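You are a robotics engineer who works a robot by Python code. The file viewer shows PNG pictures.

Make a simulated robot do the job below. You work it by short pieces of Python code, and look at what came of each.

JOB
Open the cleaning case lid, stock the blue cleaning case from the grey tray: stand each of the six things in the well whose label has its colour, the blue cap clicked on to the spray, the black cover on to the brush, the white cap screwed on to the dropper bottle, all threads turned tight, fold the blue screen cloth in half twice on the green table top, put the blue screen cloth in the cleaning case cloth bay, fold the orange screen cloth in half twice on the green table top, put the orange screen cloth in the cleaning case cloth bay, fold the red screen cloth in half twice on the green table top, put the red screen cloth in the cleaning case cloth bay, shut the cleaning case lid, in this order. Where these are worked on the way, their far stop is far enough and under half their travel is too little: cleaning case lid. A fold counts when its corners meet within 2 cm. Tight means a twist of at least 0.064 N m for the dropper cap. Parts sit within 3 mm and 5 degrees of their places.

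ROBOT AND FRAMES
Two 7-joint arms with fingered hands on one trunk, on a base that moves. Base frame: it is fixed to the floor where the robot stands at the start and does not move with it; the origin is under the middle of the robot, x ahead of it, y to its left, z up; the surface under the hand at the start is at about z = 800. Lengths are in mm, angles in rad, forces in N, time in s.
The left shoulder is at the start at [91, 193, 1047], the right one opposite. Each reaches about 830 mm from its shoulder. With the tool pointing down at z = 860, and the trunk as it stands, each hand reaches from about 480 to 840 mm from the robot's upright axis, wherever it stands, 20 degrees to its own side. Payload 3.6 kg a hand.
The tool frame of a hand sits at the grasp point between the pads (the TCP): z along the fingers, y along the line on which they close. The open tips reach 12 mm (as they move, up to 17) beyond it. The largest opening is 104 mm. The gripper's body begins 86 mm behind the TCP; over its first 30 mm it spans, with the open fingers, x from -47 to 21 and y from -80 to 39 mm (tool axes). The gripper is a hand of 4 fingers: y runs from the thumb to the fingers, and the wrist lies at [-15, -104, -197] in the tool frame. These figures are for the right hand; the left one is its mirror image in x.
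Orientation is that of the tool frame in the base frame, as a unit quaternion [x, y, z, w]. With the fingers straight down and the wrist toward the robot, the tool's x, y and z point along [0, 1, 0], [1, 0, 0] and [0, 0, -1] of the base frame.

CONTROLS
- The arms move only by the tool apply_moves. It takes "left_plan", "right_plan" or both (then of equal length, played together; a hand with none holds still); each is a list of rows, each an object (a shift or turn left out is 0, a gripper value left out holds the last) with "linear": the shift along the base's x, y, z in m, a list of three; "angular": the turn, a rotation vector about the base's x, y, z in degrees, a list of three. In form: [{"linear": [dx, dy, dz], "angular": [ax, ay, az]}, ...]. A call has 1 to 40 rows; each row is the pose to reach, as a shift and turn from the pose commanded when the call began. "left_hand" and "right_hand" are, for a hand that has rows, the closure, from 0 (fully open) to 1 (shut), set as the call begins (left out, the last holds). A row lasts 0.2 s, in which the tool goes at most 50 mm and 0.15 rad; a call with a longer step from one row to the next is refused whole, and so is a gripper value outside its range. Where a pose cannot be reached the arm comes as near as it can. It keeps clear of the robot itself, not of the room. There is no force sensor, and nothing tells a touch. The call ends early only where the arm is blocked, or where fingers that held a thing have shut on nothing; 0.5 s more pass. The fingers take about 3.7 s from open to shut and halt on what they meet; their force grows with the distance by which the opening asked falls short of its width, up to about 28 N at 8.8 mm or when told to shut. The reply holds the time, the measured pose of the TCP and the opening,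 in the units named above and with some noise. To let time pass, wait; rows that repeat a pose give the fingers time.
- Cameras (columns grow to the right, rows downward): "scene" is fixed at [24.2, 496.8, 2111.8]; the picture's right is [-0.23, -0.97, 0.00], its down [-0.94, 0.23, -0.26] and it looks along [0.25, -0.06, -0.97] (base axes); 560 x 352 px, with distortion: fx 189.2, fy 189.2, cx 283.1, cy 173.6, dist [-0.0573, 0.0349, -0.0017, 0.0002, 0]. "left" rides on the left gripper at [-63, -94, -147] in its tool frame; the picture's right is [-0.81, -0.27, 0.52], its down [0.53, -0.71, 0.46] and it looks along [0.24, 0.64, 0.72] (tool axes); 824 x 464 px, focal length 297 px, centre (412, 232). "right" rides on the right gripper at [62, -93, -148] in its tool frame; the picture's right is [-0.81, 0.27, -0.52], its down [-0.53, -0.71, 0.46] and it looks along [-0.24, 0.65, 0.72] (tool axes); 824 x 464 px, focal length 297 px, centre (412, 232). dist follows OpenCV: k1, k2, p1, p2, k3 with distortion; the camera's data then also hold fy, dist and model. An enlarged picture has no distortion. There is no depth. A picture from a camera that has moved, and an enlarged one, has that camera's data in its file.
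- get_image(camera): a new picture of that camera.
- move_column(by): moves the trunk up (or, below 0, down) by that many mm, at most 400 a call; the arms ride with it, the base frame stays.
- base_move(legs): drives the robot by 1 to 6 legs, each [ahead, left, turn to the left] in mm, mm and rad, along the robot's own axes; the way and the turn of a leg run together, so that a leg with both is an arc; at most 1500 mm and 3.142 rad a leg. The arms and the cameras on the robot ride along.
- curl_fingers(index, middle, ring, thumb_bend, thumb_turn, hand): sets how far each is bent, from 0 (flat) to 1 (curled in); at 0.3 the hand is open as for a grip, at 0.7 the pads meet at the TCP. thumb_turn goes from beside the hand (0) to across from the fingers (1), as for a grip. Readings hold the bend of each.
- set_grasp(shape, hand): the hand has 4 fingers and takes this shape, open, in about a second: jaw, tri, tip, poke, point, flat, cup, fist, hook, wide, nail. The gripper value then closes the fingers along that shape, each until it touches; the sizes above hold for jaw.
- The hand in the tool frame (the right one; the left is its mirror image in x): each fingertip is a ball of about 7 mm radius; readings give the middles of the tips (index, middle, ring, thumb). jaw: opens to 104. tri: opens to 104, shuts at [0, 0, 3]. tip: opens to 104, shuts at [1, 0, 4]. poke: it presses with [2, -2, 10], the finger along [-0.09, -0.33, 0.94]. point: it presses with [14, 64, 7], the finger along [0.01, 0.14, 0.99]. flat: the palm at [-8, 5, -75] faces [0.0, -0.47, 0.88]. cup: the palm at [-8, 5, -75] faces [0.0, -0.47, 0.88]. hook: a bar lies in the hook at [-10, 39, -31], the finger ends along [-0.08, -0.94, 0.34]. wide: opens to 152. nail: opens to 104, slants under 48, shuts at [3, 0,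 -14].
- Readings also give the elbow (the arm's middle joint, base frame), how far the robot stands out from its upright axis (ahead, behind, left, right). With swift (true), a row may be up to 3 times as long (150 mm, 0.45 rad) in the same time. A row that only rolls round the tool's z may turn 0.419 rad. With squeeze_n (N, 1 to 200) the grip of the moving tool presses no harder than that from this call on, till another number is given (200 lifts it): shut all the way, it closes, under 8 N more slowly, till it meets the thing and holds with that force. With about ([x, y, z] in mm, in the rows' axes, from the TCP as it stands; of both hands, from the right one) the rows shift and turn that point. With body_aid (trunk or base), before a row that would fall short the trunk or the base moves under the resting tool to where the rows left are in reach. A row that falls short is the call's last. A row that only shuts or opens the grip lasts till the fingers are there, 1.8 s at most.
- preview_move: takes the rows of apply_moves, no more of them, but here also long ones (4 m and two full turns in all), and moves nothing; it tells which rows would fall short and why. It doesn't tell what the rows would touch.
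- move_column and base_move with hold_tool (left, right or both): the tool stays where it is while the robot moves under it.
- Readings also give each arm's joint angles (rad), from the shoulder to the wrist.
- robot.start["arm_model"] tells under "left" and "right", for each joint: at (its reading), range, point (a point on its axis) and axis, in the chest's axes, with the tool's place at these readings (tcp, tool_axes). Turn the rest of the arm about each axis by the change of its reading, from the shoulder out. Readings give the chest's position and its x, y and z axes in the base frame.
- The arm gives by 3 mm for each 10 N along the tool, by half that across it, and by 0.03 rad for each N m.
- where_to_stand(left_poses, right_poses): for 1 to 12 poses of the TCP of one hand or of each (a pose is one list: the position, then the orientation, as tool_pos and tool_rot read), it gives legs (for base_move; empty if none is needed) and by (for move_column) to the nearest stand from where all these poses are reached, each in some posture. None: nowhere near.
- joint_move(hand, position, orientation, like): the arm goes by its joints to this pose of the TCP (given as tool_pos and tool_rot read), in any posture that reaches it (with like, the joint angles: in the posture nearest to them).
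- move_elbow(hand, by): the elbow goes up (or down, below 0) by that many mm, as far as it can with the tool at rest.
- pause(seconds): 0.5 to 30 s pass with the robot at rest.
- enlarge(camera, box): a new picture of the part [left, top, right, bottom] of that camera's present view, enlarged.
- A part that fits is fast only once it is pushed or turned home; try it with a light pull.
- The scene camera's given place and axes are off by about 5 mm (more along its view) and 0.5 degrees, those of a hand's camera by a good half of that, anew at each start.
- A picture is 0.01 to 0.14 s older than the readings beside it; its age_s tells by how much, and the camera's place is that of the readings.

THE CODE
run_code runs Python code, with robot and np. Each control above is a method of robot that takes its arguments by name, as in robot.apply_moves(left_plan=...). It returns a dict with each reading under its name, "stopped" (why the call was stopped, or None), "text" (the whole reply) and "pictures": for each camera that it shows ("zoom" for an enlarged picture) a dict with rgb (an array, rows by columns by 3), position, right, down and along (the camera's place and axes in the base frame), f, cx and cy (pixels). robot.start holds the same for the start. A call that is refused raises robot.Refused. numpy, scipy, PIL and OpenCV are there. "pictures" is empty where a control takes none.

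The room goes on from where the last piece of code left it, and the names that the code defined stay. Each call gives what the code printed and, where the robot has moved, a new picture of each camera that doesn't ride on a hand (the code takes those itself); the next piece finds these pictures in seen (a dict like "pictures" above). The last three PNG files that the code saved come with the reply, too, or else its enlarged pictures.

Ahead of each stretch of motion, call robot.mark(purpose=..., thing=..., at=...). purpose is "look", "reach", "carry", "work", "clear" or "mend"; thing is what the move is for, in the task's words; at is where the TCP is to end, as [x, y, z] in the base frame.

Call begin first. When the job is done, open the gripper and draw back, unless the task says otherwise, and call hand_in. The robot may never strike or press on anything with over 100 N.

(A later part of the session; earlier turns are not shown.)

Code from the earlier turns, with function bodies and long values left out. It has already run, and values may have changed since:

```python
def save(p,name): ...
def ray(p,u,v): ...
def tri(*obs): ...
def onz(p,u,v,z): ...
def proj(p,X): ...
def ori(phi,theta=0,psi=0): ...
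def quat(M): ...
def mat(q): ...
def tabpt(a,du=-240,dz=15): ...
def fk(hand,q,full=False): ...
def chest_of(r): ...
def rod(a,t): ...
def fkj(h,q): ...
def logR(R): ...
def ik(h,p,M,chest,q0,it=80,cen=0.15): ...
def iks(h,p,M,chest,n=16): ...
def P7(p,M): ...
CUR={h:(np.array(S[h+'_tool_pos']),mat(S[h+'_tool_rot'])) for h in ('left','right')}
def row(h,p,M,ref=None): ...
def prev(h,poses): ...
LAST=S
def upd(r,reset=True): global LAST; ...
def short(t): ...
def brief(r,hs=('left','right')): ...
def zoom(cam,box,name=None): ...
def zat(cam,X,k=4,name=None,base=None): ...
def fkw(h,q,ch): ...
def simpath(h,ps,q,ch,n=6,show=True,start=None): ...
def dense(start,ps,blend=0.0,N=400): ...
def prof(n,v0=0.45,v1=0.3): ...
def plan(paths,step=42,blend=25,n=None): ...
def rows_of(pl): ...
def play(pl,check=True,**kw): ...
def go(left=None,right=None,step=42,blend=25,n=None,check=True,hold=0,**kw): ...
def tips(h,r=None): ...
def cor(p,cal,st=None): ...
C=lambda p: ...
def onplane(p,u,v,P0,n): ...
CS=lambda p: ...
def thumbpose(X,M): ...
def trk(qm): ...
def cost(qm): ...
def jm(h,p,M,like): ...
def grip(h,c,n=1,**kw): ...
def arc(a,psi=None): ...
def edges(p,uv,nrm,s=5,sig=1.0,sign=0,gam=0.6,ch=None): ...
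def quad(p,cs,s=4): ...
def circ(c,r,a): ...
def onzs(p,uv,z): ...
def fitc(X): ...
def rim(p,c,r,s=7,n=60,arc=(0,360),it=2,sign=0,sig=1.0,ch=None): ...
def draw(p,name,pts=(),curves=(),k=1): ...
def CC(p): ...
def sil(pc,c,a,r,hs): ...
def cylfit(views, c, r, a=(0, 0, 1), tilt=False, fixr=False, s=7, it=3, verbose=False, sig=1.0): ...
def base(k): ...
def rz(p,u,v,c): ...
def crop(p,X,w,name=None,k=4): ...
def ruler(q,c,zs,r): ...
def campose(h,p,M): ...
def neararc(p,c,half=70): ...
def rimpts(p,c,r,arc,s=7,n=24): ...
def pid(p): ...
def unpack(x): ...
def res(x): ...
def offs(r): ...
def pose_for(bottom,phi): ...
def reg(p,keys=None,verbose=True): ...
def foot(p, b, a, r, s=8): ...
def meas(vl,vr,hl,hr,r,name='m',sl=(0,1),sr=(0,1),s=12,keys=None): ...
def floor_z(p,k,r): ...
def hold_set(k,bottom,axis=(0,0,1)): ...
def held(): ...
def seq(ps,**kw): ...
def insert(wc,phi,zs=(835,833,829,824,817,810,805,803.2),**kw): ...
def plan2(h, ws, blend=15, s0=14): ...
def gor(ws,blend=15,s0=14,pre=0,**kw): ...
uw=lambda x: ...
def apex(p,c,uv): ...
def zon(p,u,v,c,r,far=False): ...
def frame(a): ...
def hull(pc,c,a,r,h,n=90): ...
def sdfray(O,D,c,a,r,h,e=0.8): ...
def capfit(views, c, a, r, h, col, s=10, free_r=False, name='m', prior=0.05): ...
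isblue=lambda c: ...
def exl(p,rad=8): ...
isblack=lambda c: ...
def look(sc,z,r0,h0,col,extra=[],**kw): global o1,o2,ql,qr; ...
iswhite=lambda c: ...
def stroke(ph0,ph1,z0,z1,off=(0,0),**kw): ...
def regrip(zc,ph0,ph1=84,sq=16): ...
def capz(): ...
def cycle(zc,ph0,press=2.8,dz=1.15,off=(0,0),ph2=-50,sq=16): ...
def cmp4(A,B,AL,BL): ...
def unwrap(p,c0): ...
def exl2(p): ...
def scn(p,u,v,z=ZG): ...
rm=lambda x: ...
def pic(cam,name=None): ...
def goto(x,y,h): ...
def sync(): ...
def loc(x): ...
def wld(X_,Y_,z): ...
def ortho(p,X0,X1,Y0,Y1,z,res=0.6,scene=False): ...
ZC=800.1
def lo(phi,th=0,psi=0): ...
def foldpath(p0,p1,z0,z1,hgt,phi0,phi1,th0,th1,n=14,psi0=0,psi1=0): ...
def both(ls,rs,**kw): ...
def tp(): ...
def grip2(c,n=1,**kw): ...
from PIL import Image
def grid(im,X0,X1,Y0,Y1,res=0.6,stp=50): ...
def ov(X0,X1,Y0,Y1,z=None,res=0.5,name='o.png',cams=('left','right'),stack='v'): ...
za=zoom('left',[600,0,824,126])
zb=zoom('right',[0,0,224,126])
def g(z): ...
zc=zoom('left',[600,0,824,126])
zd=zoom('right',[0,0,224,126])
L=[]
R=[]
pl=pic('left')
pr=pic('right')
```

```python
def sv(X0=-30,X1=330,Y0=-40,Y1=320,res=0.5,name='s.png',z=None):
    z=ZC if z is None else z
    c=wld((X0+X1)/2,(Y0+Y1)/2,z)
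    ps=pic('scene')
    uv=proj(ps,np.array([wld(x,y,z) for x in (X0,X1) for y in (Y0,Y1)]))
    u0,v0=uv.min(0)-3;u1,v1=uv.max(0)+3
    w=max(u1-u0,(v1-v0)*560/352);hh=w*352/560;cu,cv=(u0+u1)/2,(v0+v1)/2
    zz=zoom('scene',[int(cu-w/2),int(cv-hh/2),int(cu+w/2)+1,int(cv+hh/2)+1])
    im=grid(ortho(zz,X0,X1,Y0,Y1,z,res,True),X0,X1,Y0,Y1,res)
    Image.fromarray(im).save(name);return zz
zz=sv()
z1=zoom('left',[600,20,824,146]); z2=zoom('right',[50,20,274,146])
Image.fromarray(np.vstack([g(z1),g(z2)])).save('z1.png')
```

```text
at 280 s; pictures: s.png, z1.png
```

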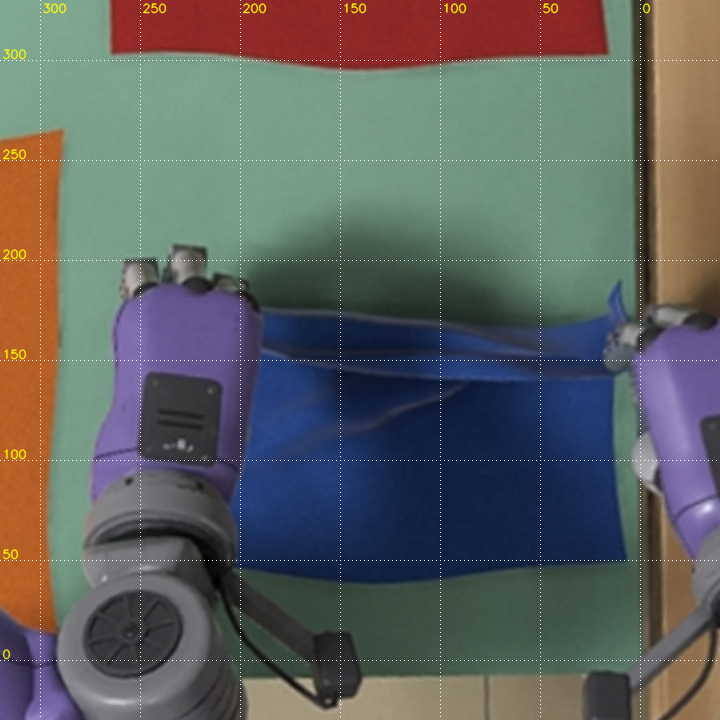

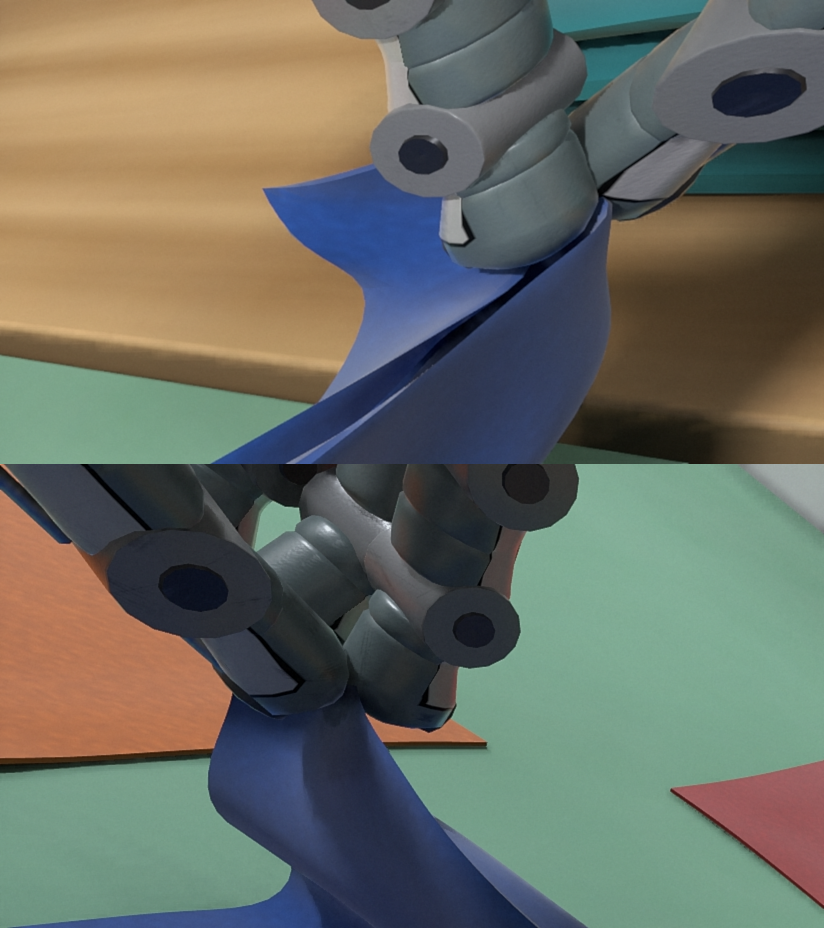

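```python
robot.mark(purpose='work',thing='blue screen cloth',at=wld(100,20,828).tolist())
L=[];R=[]
for s in np.linspace(0,1,7)[1:]:
    a=s*np.pi/2*0.75
    fx=np.sin(a)/np.sin(np.pi/2*0.75);fz=(1-np.cos(a))/(1-np.cos(np.pi/2*0.75))
    L.append((wld(169-69*fx,225+3*s,868-40*fz),lo(-8,17.7+22*s)))
    R.append((wld(152-52*fx,20,868-40*fz),lo(8,17.9+22*s)))
both(L,R)
tp()
pl=pic('left');pr=pic('right')
Image.fromarray(np.vstack([g(pl),g(pr)])).save('z2.png')
zz=sv()
z1=zoom('left',[560,0,824,149]); z2=zoom('right',[20,0,284,149])
Image.fromarray(np.vstack([g(z1),g(z2)])).save('z1.png')
```

```text
left at [183.9 481.4 828.6] err [ 0.45 -0.04  0.6 ] ang [-0.01 -0.24  0.04] open 2.9 t 281.7
right at [388.7 449.  827.9] err [-0.19  0.1  -0.1 ] ang [-0.02  0.1   0.06] open 0.0 t 281.7
left [[108.0, 219.6, 831.7], [107.4, 236.5, 829.0], [98.4, 227.2, 826.3]]
right [[101.9, 23.8, 826.5], [62.4, 6.3, 871.3], [99.2, 11.4, 825.6]]
at 282 s; pictures: scene, z2.png, s.png, z1.png
```

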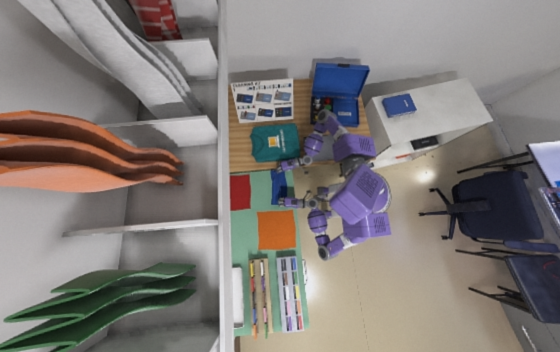

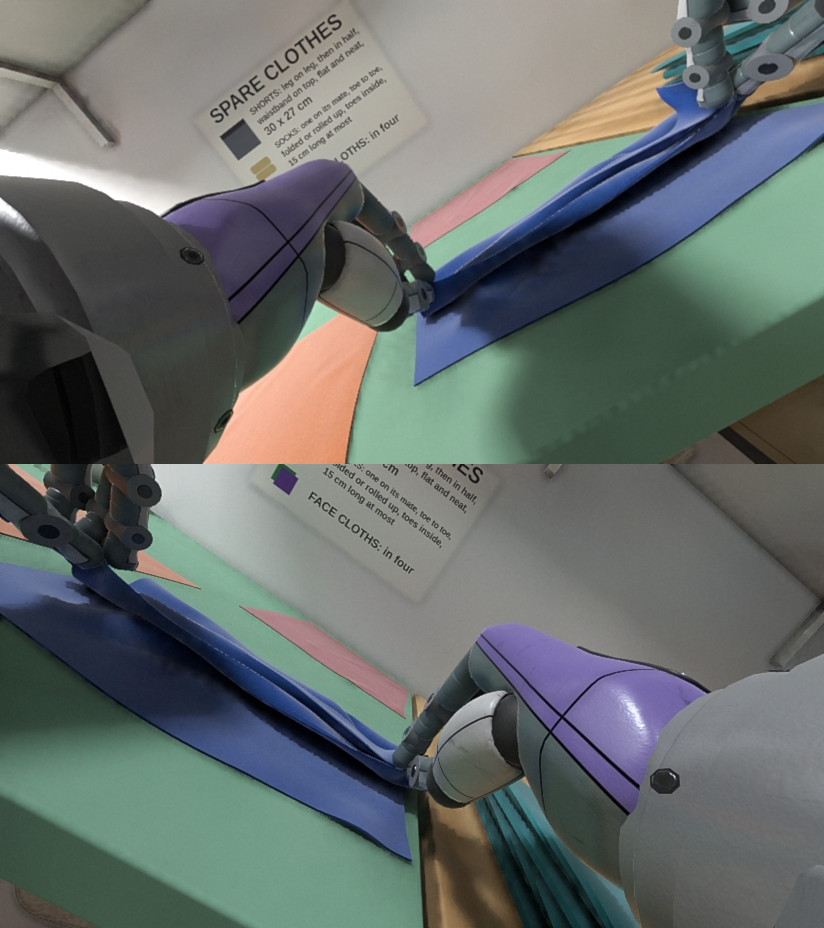

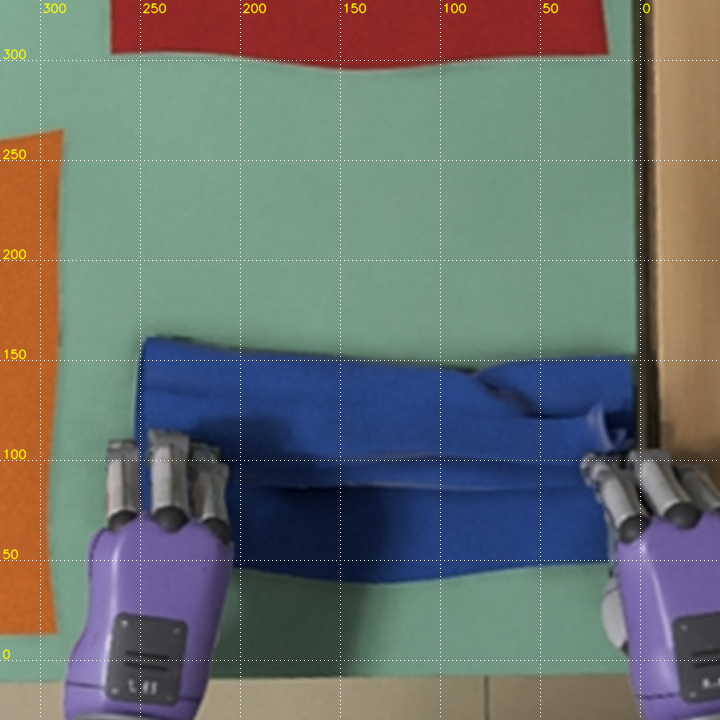

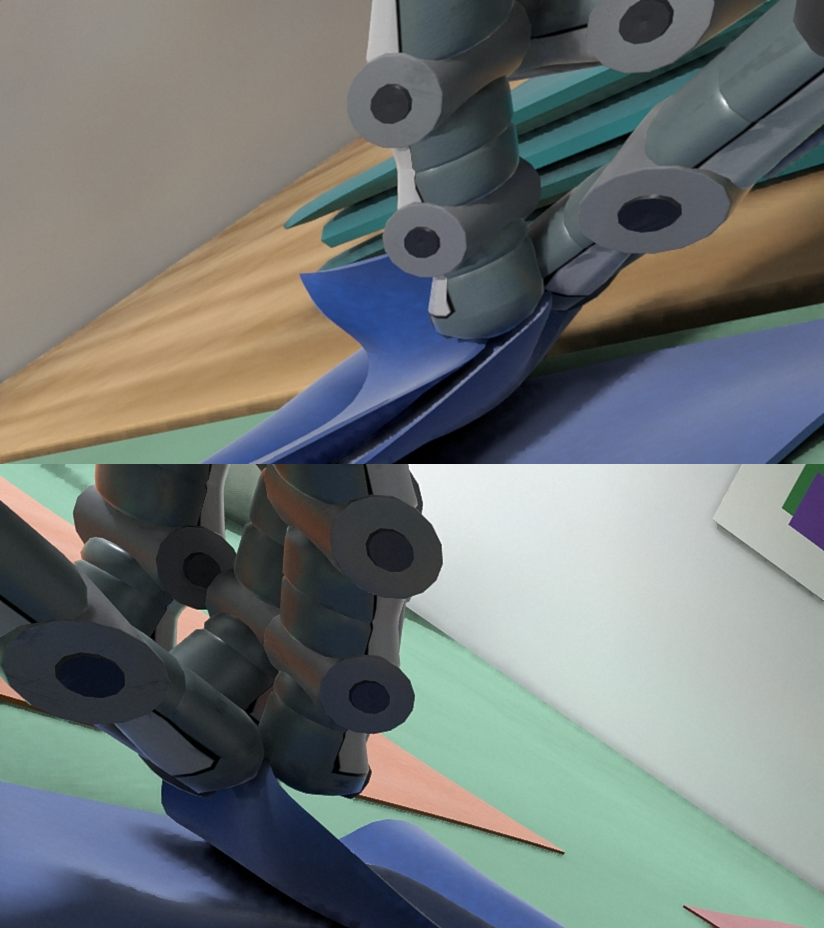

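```python
robot.mark(purpose='clear',thing='blue screen cloth',at=wld(100,20,830).tolist())
both([(wld(100-2*i,228,828+0.4*i),lo(-8,39.7)) for i in range(1,6)],[(wld(100-2*i,20,828+0.4*i),lo(8,39.9)) for i in range(1,6)],left_hand=0.7,right_hand=0.7)
tp()
pl=pic('left');pr=pic('right')
Image.fromarray(np.vstack([g(pl),g(pr)])).save('z2.png')
zz=sv(-30,230)
z1=zoom('left',[520,0,824,171]); z2=zoom('right',[0,0,304,171])
Image.fromarray(np.vstack([g(z1),g(z2)])).save('z1.png')
```

```text
left at [181.8 471.6 830.2] err [-0.09  0.04  0.2 ] ang [-0.09 -0.08 -0.04] open 32.0 t 283.3
right at [387.  439.  829.4] err [-0.33 -0.02 -0.6 ] ang [-0.02  0.1   0.06] open 33.5 t 283.3
left [[108.7, 219.5, 842.1], [111.0, 236.4, 840.7], [75.0, 230.6, 813.5]]
right [[109.7, 22.6, 841.1], [59.1, 7.3, 863.2], [73.6, 19.2, 811.6]]
at 283 s; pictures: scene, z2.png, s.png, z1.png
```

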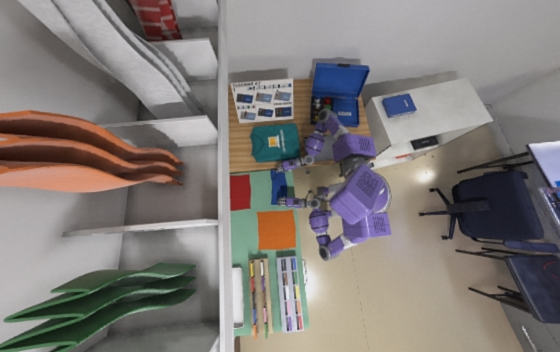

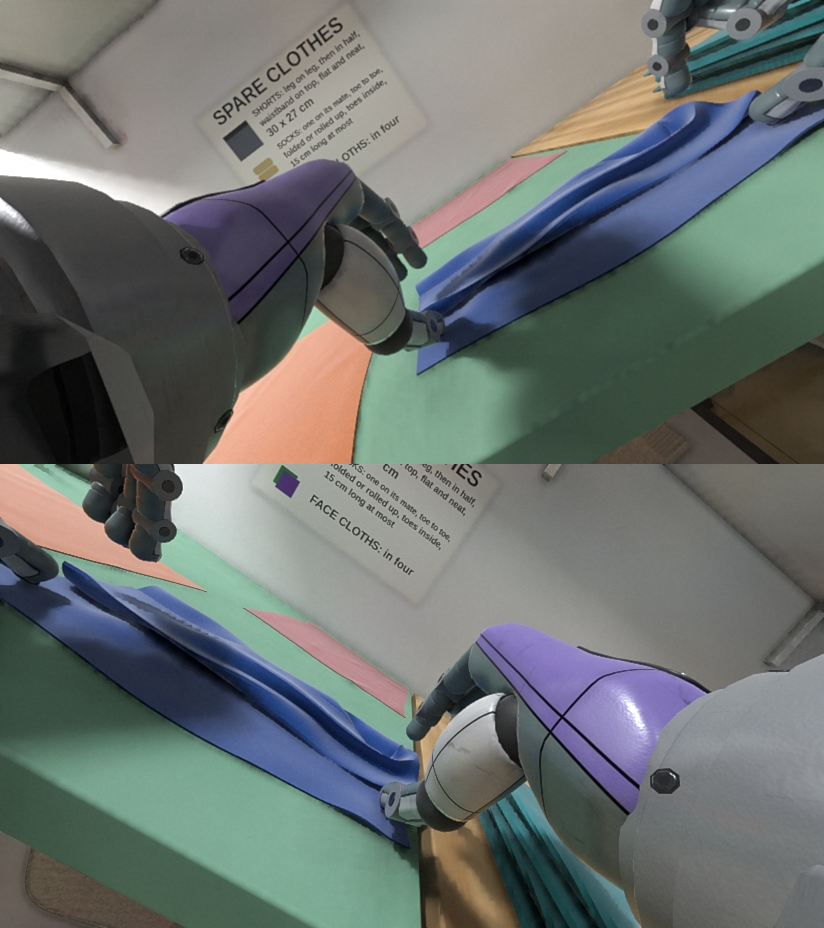

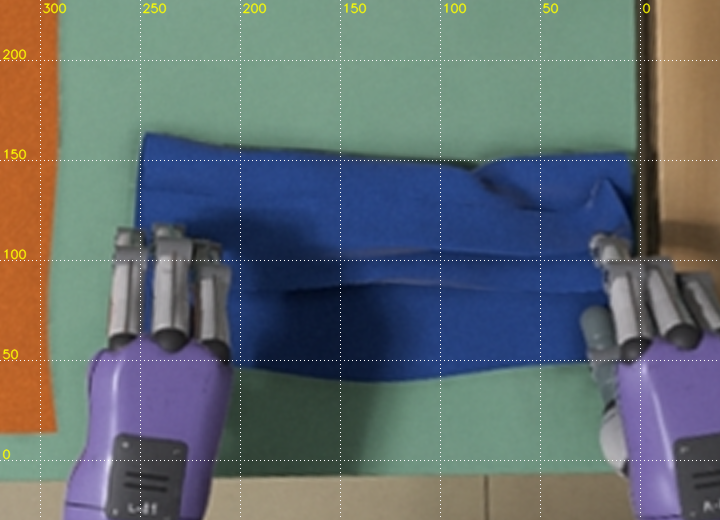

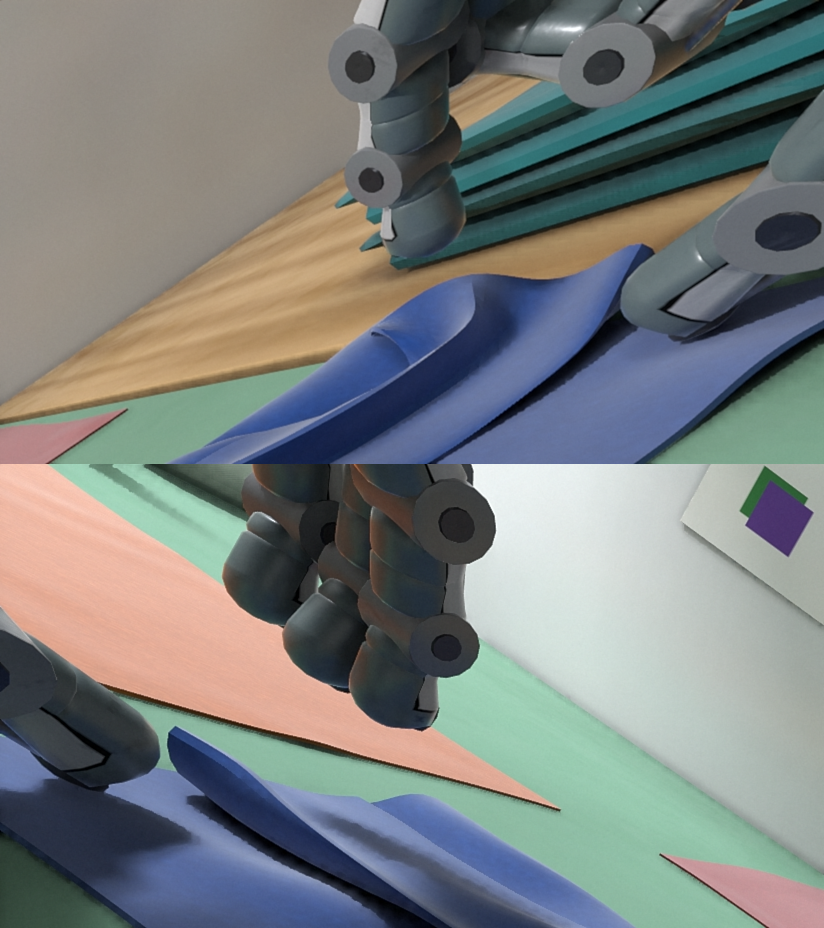

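```python
robot.mark(purpose='mend',thing='blue screen cloth',at=wld(120,22,850).tolist())
L=[];R=[]
for s in np.linspace(0,1,7)[1:]:
    L.append((wld(90+30*s**2,228,830+25*np.sin(s*np.pi/2)),lo(-8,39.7-39*s)))
    R.append((wld(90+30*s**2,20,830+25*np.sin(s*np.pi/2)),lo(8,39.9-39*s)))
both(L,R)
r=robot.set_grasp(shape='jaw',hand='right');upd(r,False)
pl=pic('left');pr=pic('right')
Image.fromarray(np.vstack([g(pl),g(pr)])).save('z2.png')
P=ov(20,200,-30,280,z=805,res=0.4)
z1=zoom('left',[480,20,824,214]); z2=zoom('right',[0,20,344,214])
Image.fromarray(np.vstack([g(z1),g(z2)])).save('z1.png')
```

```text
left at [186.9 501.3 854.7] err [ 0.32  0.11 -0.3 ] ang [-0.25 -0.09  0.09] open 32.0 t 285.0
right at [392.2 469.3 855.1] err [0.18 0.65 0.1 ] ang [0.02 0.01 0.08] open 33.3 t 285.0
at 286 s; pictures: scene, z2.png, o.png, z1.png
```

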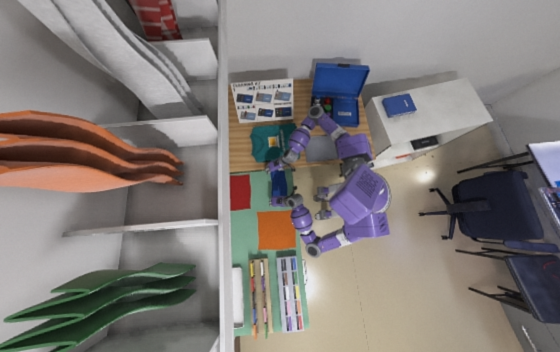

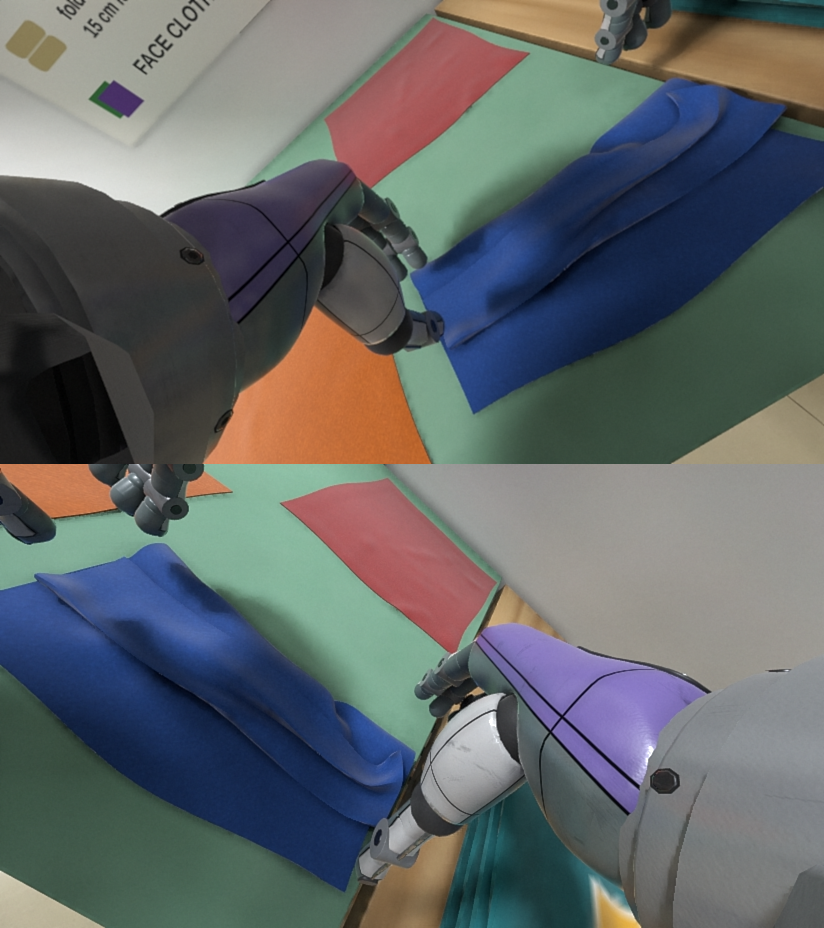

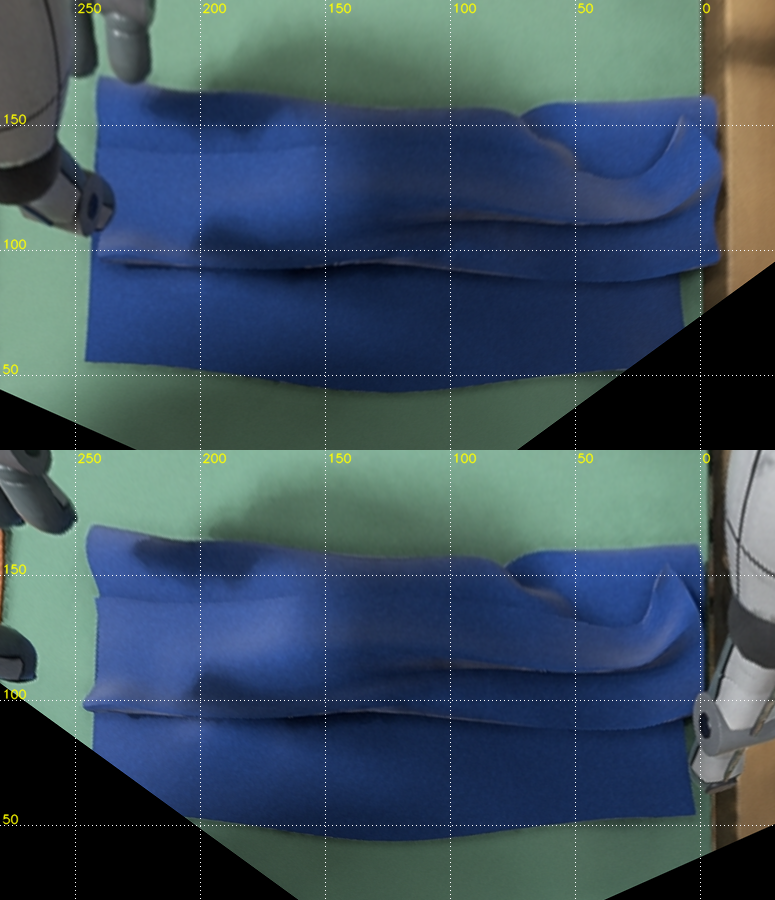

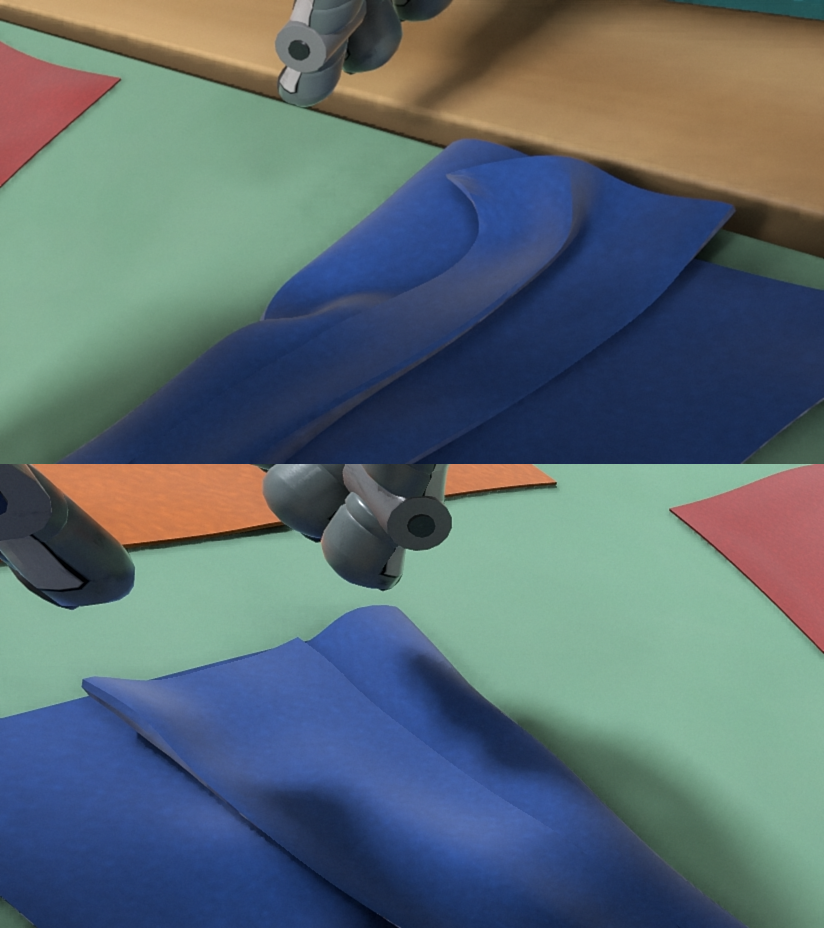

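```python
def at_tip(X,Y,z,M,tl): return (wld(X,Y,z)-M@np.array(tl,float),M)
tlL=[-6,42,4.5];tlR=[6,42,4.5]
ML=lo(-4,-10);MR=lo(4,-10)
robot.mark(purpose='mend',thing='blue screen cloth',at=at_tip(95,27,811,MR,tlR)[0].tolist())
go(left=[at_tip(130,215,825,ML,tlL)],right=[at_tip(124,27,825,MR,tlR)],n=6,left_hand=0.33,right_hand=0.33)
tp()
tlL=LAST['left_fingertips'][0];tlR=LAST['right_fingertips'][0];print(tlL,tlR)
both([at_tip(130,215,z,ML,tlL) for z in (817,812.5,810.5)],[at_tip(124,27,z,MR,tlR) for z in (817,812.5,810.5)])
tp()
z1=zoom('left',[480,20,824,214]); z2=zoom('right',[0,20,344,214])
Image.fromarray(np.vstack([g(z1),g(z2)])).save('z1.png')
```

```text
left at [185.5 470.7 837.1] err [-0.51 -0.14  0.38] ang [-0.04  0.04  0.2 ] open 67.6 t 287.6
right at [388.5 432.8 836.9] err [0.33 0.05 0.18] ang [0.36 0.14 0.16] open 67.9 t 287.6
left [[129.5, 215.2, 825.7], [130.7, 232.5, 826.6], [46.7, 227.3, 841.4]]
right [[123.7, 26.5, 826.6], [124.8, 9.9, 826.0], [40.8, 14.5, 841.4]]
[-6.4, 41.7, 4.2] [5.7, 41.3, 3.4]
left at [185.9 470.8 822.3] err [ 0.23 -0.37  0.42] ang [-0.04  0.03  0.09] open 67.6 t 288.5
right at [387.9 433.8 821.6] err [-0.02  0.53  0.58] ang [0.36 0.14 0.16] open 67.9 t 288.5
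left [[129.7, 214.8, 810.9], [130.9, 232.0, 811.8], [46.9, 227.1, 826.6]]
right [[125.4, 27.8, 810.9], [125.7, 10.7, 810.7], [41.7, 15.3, 826.1]]
at 289 s; pictures: scene, z1.png
```

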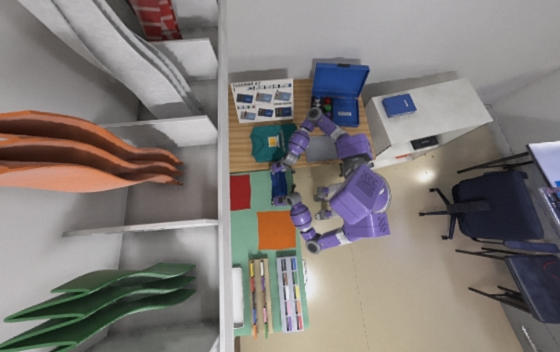

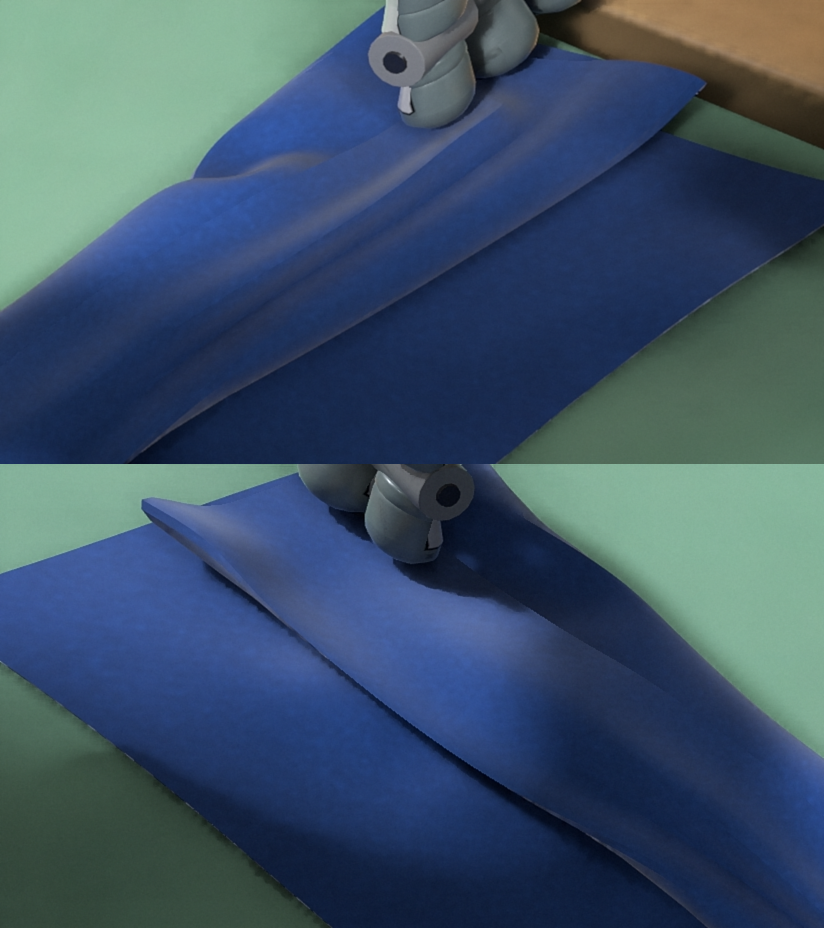

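```python
both([at_tip(130-d,215,810,ML,tlL) for d in (3,9,15,21,27,30)],[at_tip(124-d,27,810,MR,tlR) for d in (3,9,15,21,27,30)])
tp()
pl=pic('left');pr=pic('right')
Image.fromarray(np.vstack([g(pl),g(pr)])).save('z2.png')
P=ov(0,200,-30,280,z=803,res=0.4)
```

```text
left at [181.  441.4 822.2] err [ 0.02 -0.14  0.82] ang [ 0.17 -0.1   0.21] open 68.6 t 290.1
right at [383.  404.2 821.1] err [-0.22  0.56  0.58] ang [0.47 0.02 0.17] open 67.6 t 290.1
left [[99.9, 215.1, 811.0], [101.4, 232.1, 810.9], [17.1, 227.2, 826.3]]
right [[95.4, 28.0, 810.5], [95.7, 10.9, 810.3], [11.7, 15.5, 825.5]]
at 290 s; pictures: scene, z2.png, o.png
```

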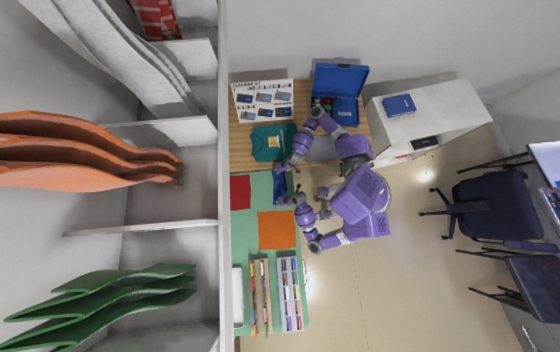

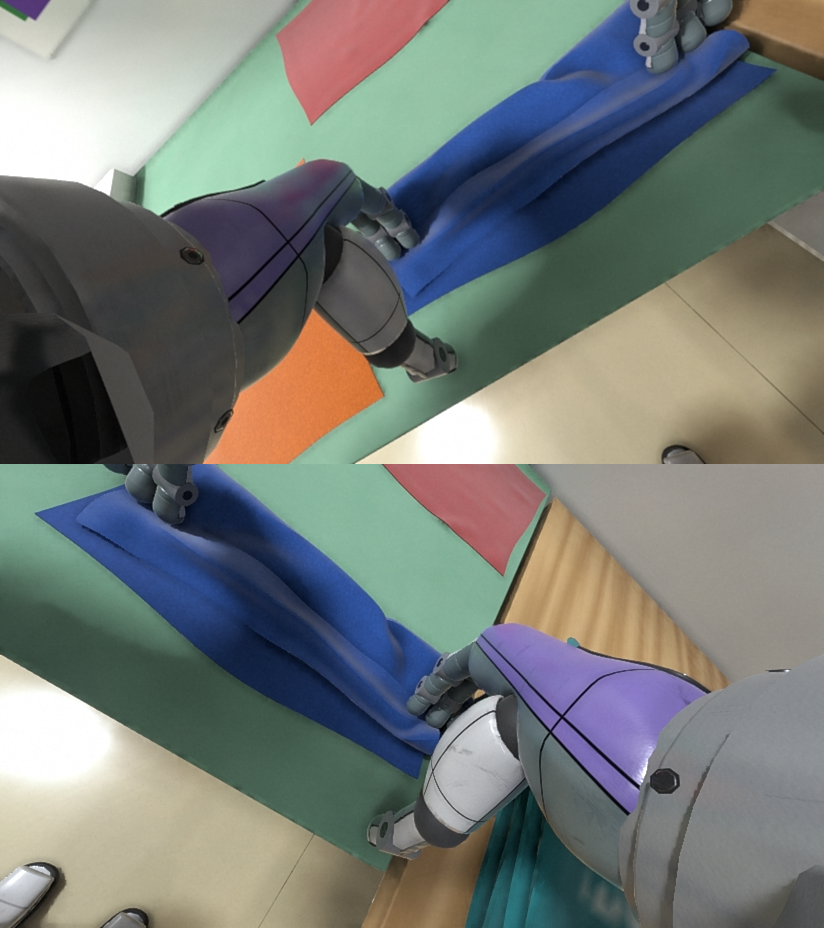

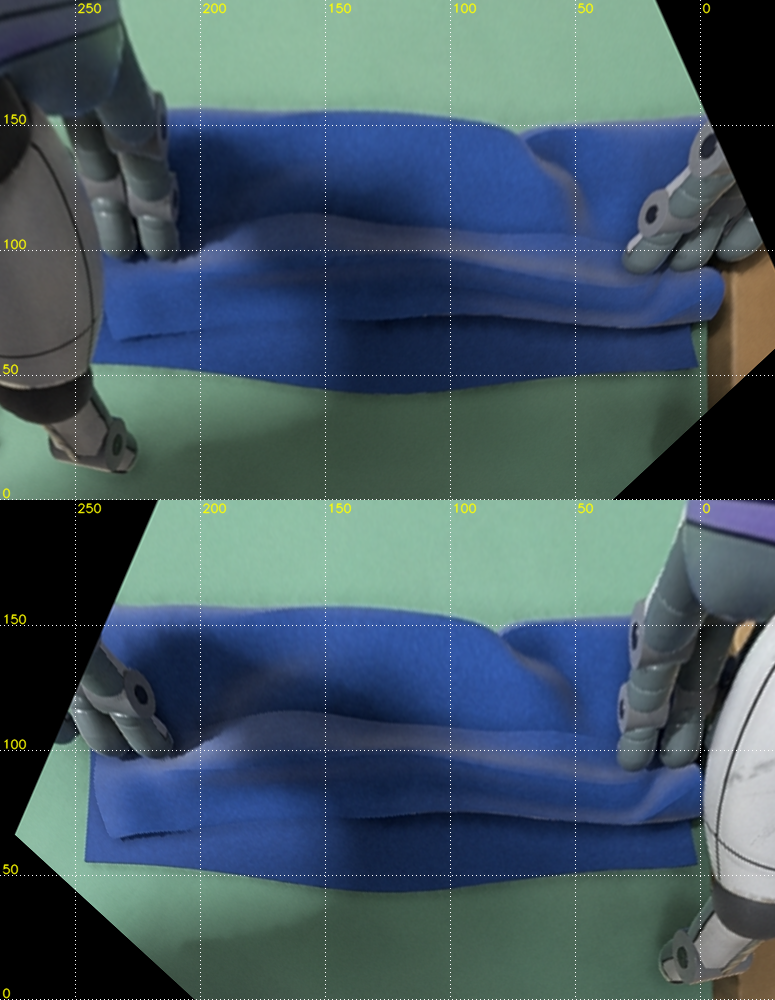

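```python
robot.mark(purpose='mend',thing='blue screen cloth',at=wld(138,20,835).tolist())
pL,_=CUR['left'];pR,_=CUR['right']
aL=loc(pL);aR=loc(pR)
L=[];R=[]
for s in np.linspace(0,1,8)[1:]:
    e=s*s*(3-2*s)
    z=822+24*np.sin(min(1,s*1.6)*np.pi/2)-8*max(0,s-0.6)/0.4
    L.append((wld(aL[0]+(138-aL[0])*e,aL[1]+(224-aL[1])*e,z),lo(-4,-10+10.7*e)))
    R.append((wld(aR[0]+(134-aR[0])*e,aR[1]+(22-aR[1])*e,z),lo(4,-10+10.9*e)))
both(L,R,left_hand=0.64,right_hand=0.64)
tp()
P=ov(20,200,-30,280,z=803,res=0.4)
z1=zoom('left',[480,0,824,194]); z2=zoom('right',[0,0,344,194])
Image.fromarray(np.vstack([g(z1),g(z2)])).save('z1.png')
zz=sv(-30,230)
```

```text
left at [193.7 518.2 838.2] err [ 0.35 -0.14  0.2 ] ang [-0.23  0.11  0.03] open 38.2 t 292.0
right at [392.3 483.5 838.1] err [0.07 0.71 0.1 ] ang [-0.33 -0.06  0.18] open 35.9 t 292.0
left [[163.8, 215.5, 834.2], [164.5, 233.1, 834.5], [111.7, 224.9, 834.5]]
right [[160.3, 29.2, 834.2], [160.8, 12.9, 834.7], [107.8, 19.9, 834.5]]
at 292 s; pictures: scene, o.png, z1.png, s.png
```

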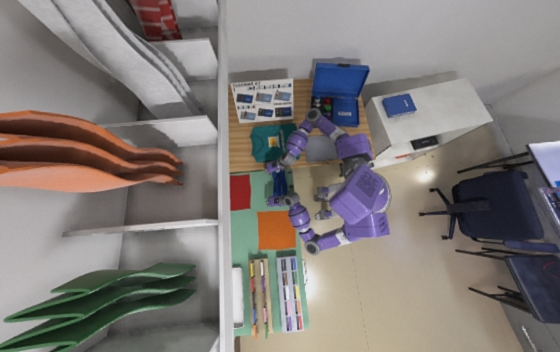

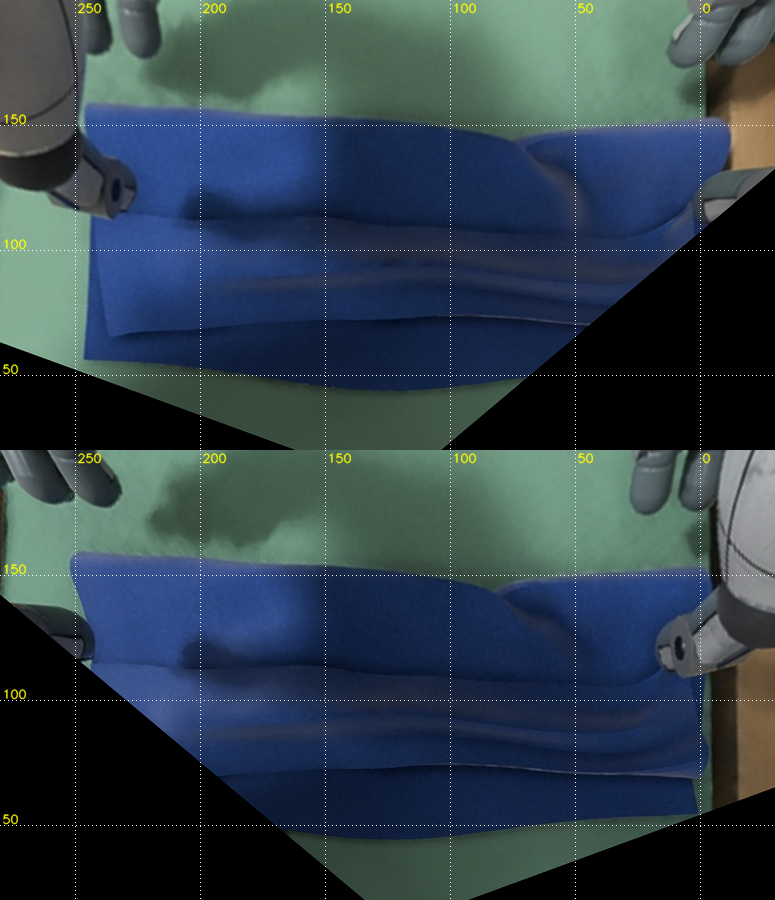

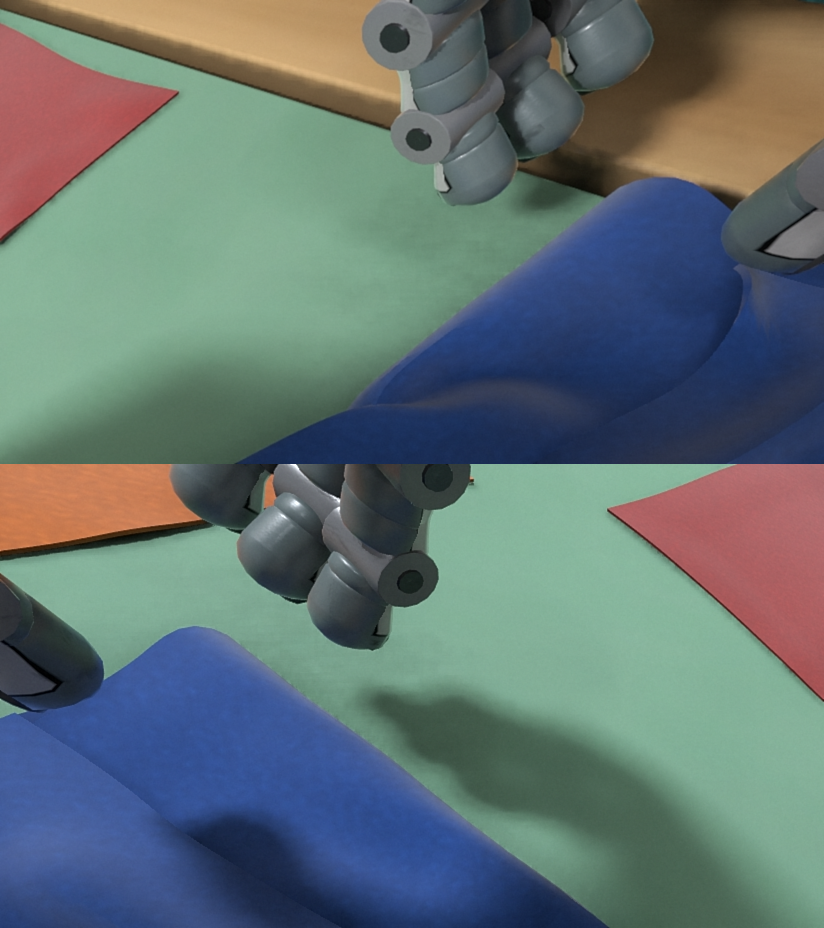

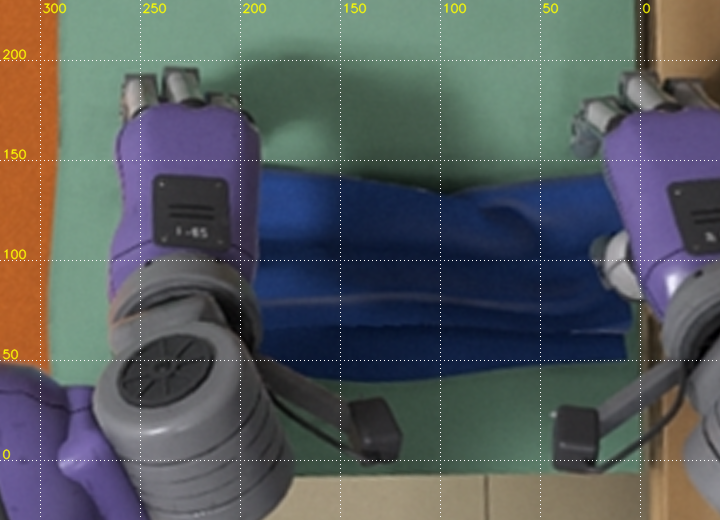

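```python
robot.mark(purpose='mend',thing='blue screen cloth',at=wld(138,22,811).tolist())
ML=lo(-4,0.7);MR=lo(4,0.9)
zs=(832,825,819,814,810.8)
both([(wld(142.5,226,z),ML) for z in zs],[(wld(138,21,z),MR) for z in zs],left_hand=0.72,right_hand=0.72)
tp()
za=zoom('left',[560,0,824,149]); zb=zoom('right',[0,0,264,149])
grip2(1.0,n=5,squeeze_n=12)
tp()
zc=zoom('left',[560,0,824,149]); zd=zoom('right',[0,0,264,149])
Image.fromarray(np.vstack([g(za),g(zc)])).save('z1.png');Image.fromarray(np.vstack([g(zb),g(zd)])).save('z2.png')
P=ov(20,200,-30,280,z=803,res=0.4)
```

```text
left at [192.1 523.2 813.4] err [0.03 0.1  2.6 ] ang [-0.13 -0.02  0.03] open 28.1 t 293.5
right at [393.3 487.6 813.2] err [-0.55  1.01  2.4 ] ang [-0.21 -0.07  0.18] open 27.6 t 293.5
left [[164.4, 218.5, 809.8], [165.0, 235.9, 809.3], [122.3, 226.7, 810.8]]
right [[160.4, 29.5, 809.5], [160.8, 11.6, 809.7], [119.7, 20.5, 809.9]]
left open 0.0 err [ 0.53 -0.6   2.8 ] [[-8.5, -0.3, 3.0], [11.4, 0.6, 4.5], [28.1, 0.5, 0.0], [-0.1, -13.4, 2.8]]
right open 0.0 err [-0.75  0.11  2.7 ] [[5.6, 1.4, 4.4], [-10.2, 2.0, 3.7], [-26.6, -0.1, -0.4], [-0.1, -12.7, 3.1]]
t 296.1 None
left [[141.1, 216.9, 810.6], [143.4, 236.7, 809.1], [128.6, 226.2, 810.7]]
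right [[139.1, 27.4, 809.1], [140.8, 11.7, 809.9], [125.4, 20.7, 810.1]]
at 296 s; pictures: scene, z1.png, z2.png, o.png
```

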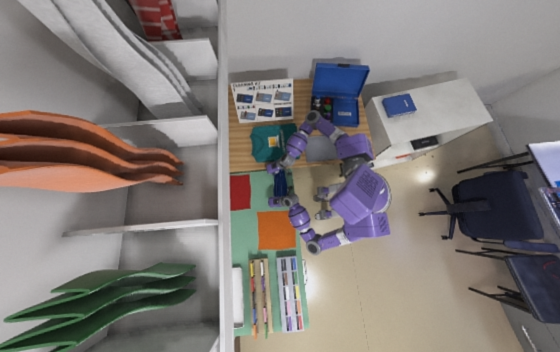

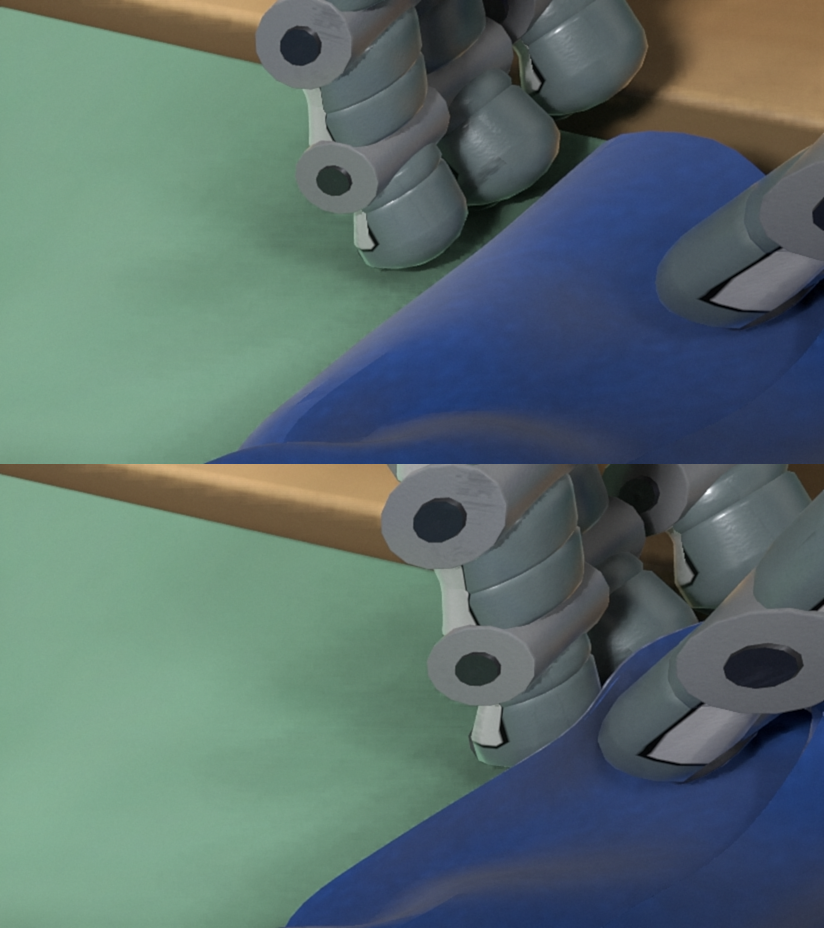

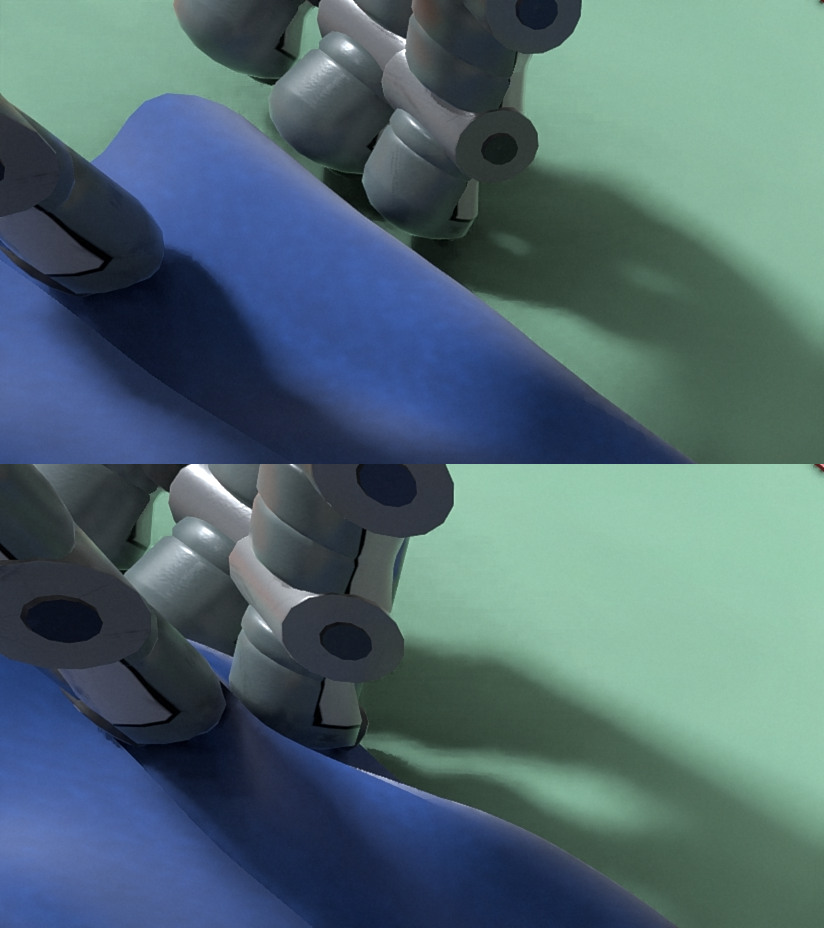

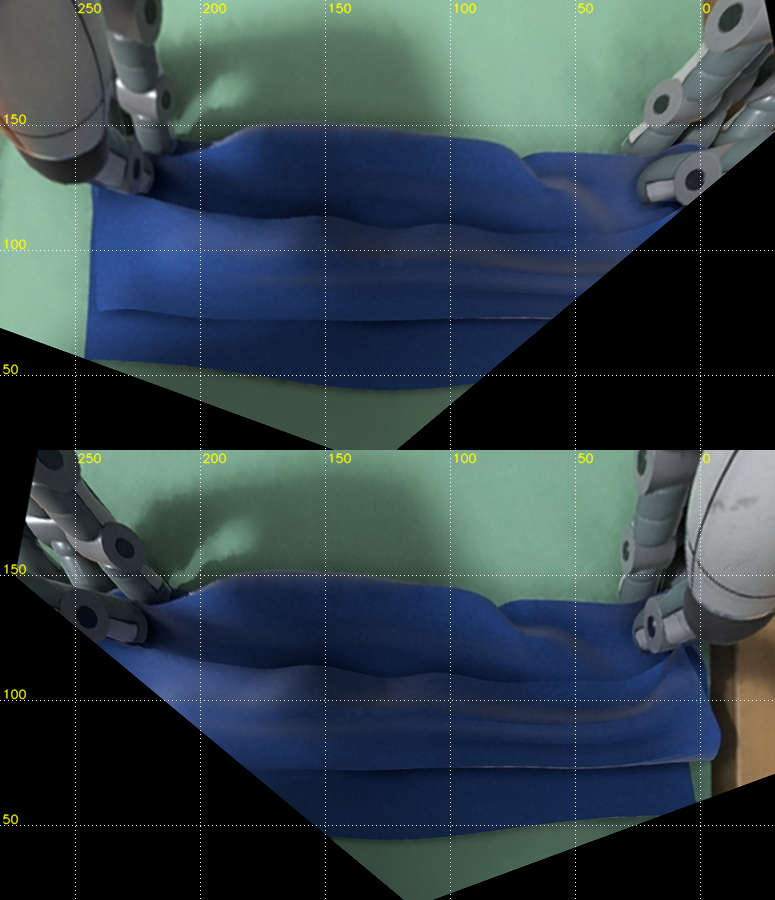

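```python
robot.mark(purpose='mend',thing='blue screen cloth',at=wld(130,21,940).tolist())
zs=(816,824,836,852,872,892,910,925,935,940)
both([(wld(142.5-(z-811)*0.09,226,z),ML) for z in zs],[(wld(138-(z-811)*0.06,21,z),MR) for z in zs])
tp()
pl=pic('left');pr=pic('right')
Image.fromarray(np.vstack([g(pl),g(pr)])).save('z2.png')
zz=sv(-30,230)
```

```text
left at [190.4 511.5 940. ] err [ 0.14 -0.13  0.  ] ang [-0.23  0.11  0.03] open 0.0 t 298.5
right at [392.5 479.5 940.2] err [-0.14  0.56  0.2 ] ang [ 0.24 -0.09  0.18] open 0.0 t 298.5
left [[129.9, 217.4, 937.0], [132.6, 236.6, 936.6], [117.4, 226.7, 937.1]]
right [[132.8, 28.2, 936.3], [132.0, 10.3, 936.5], [120.1, 21.4, 937.0]]
at 300 s; pictures: scene, z2.png, s.png
```

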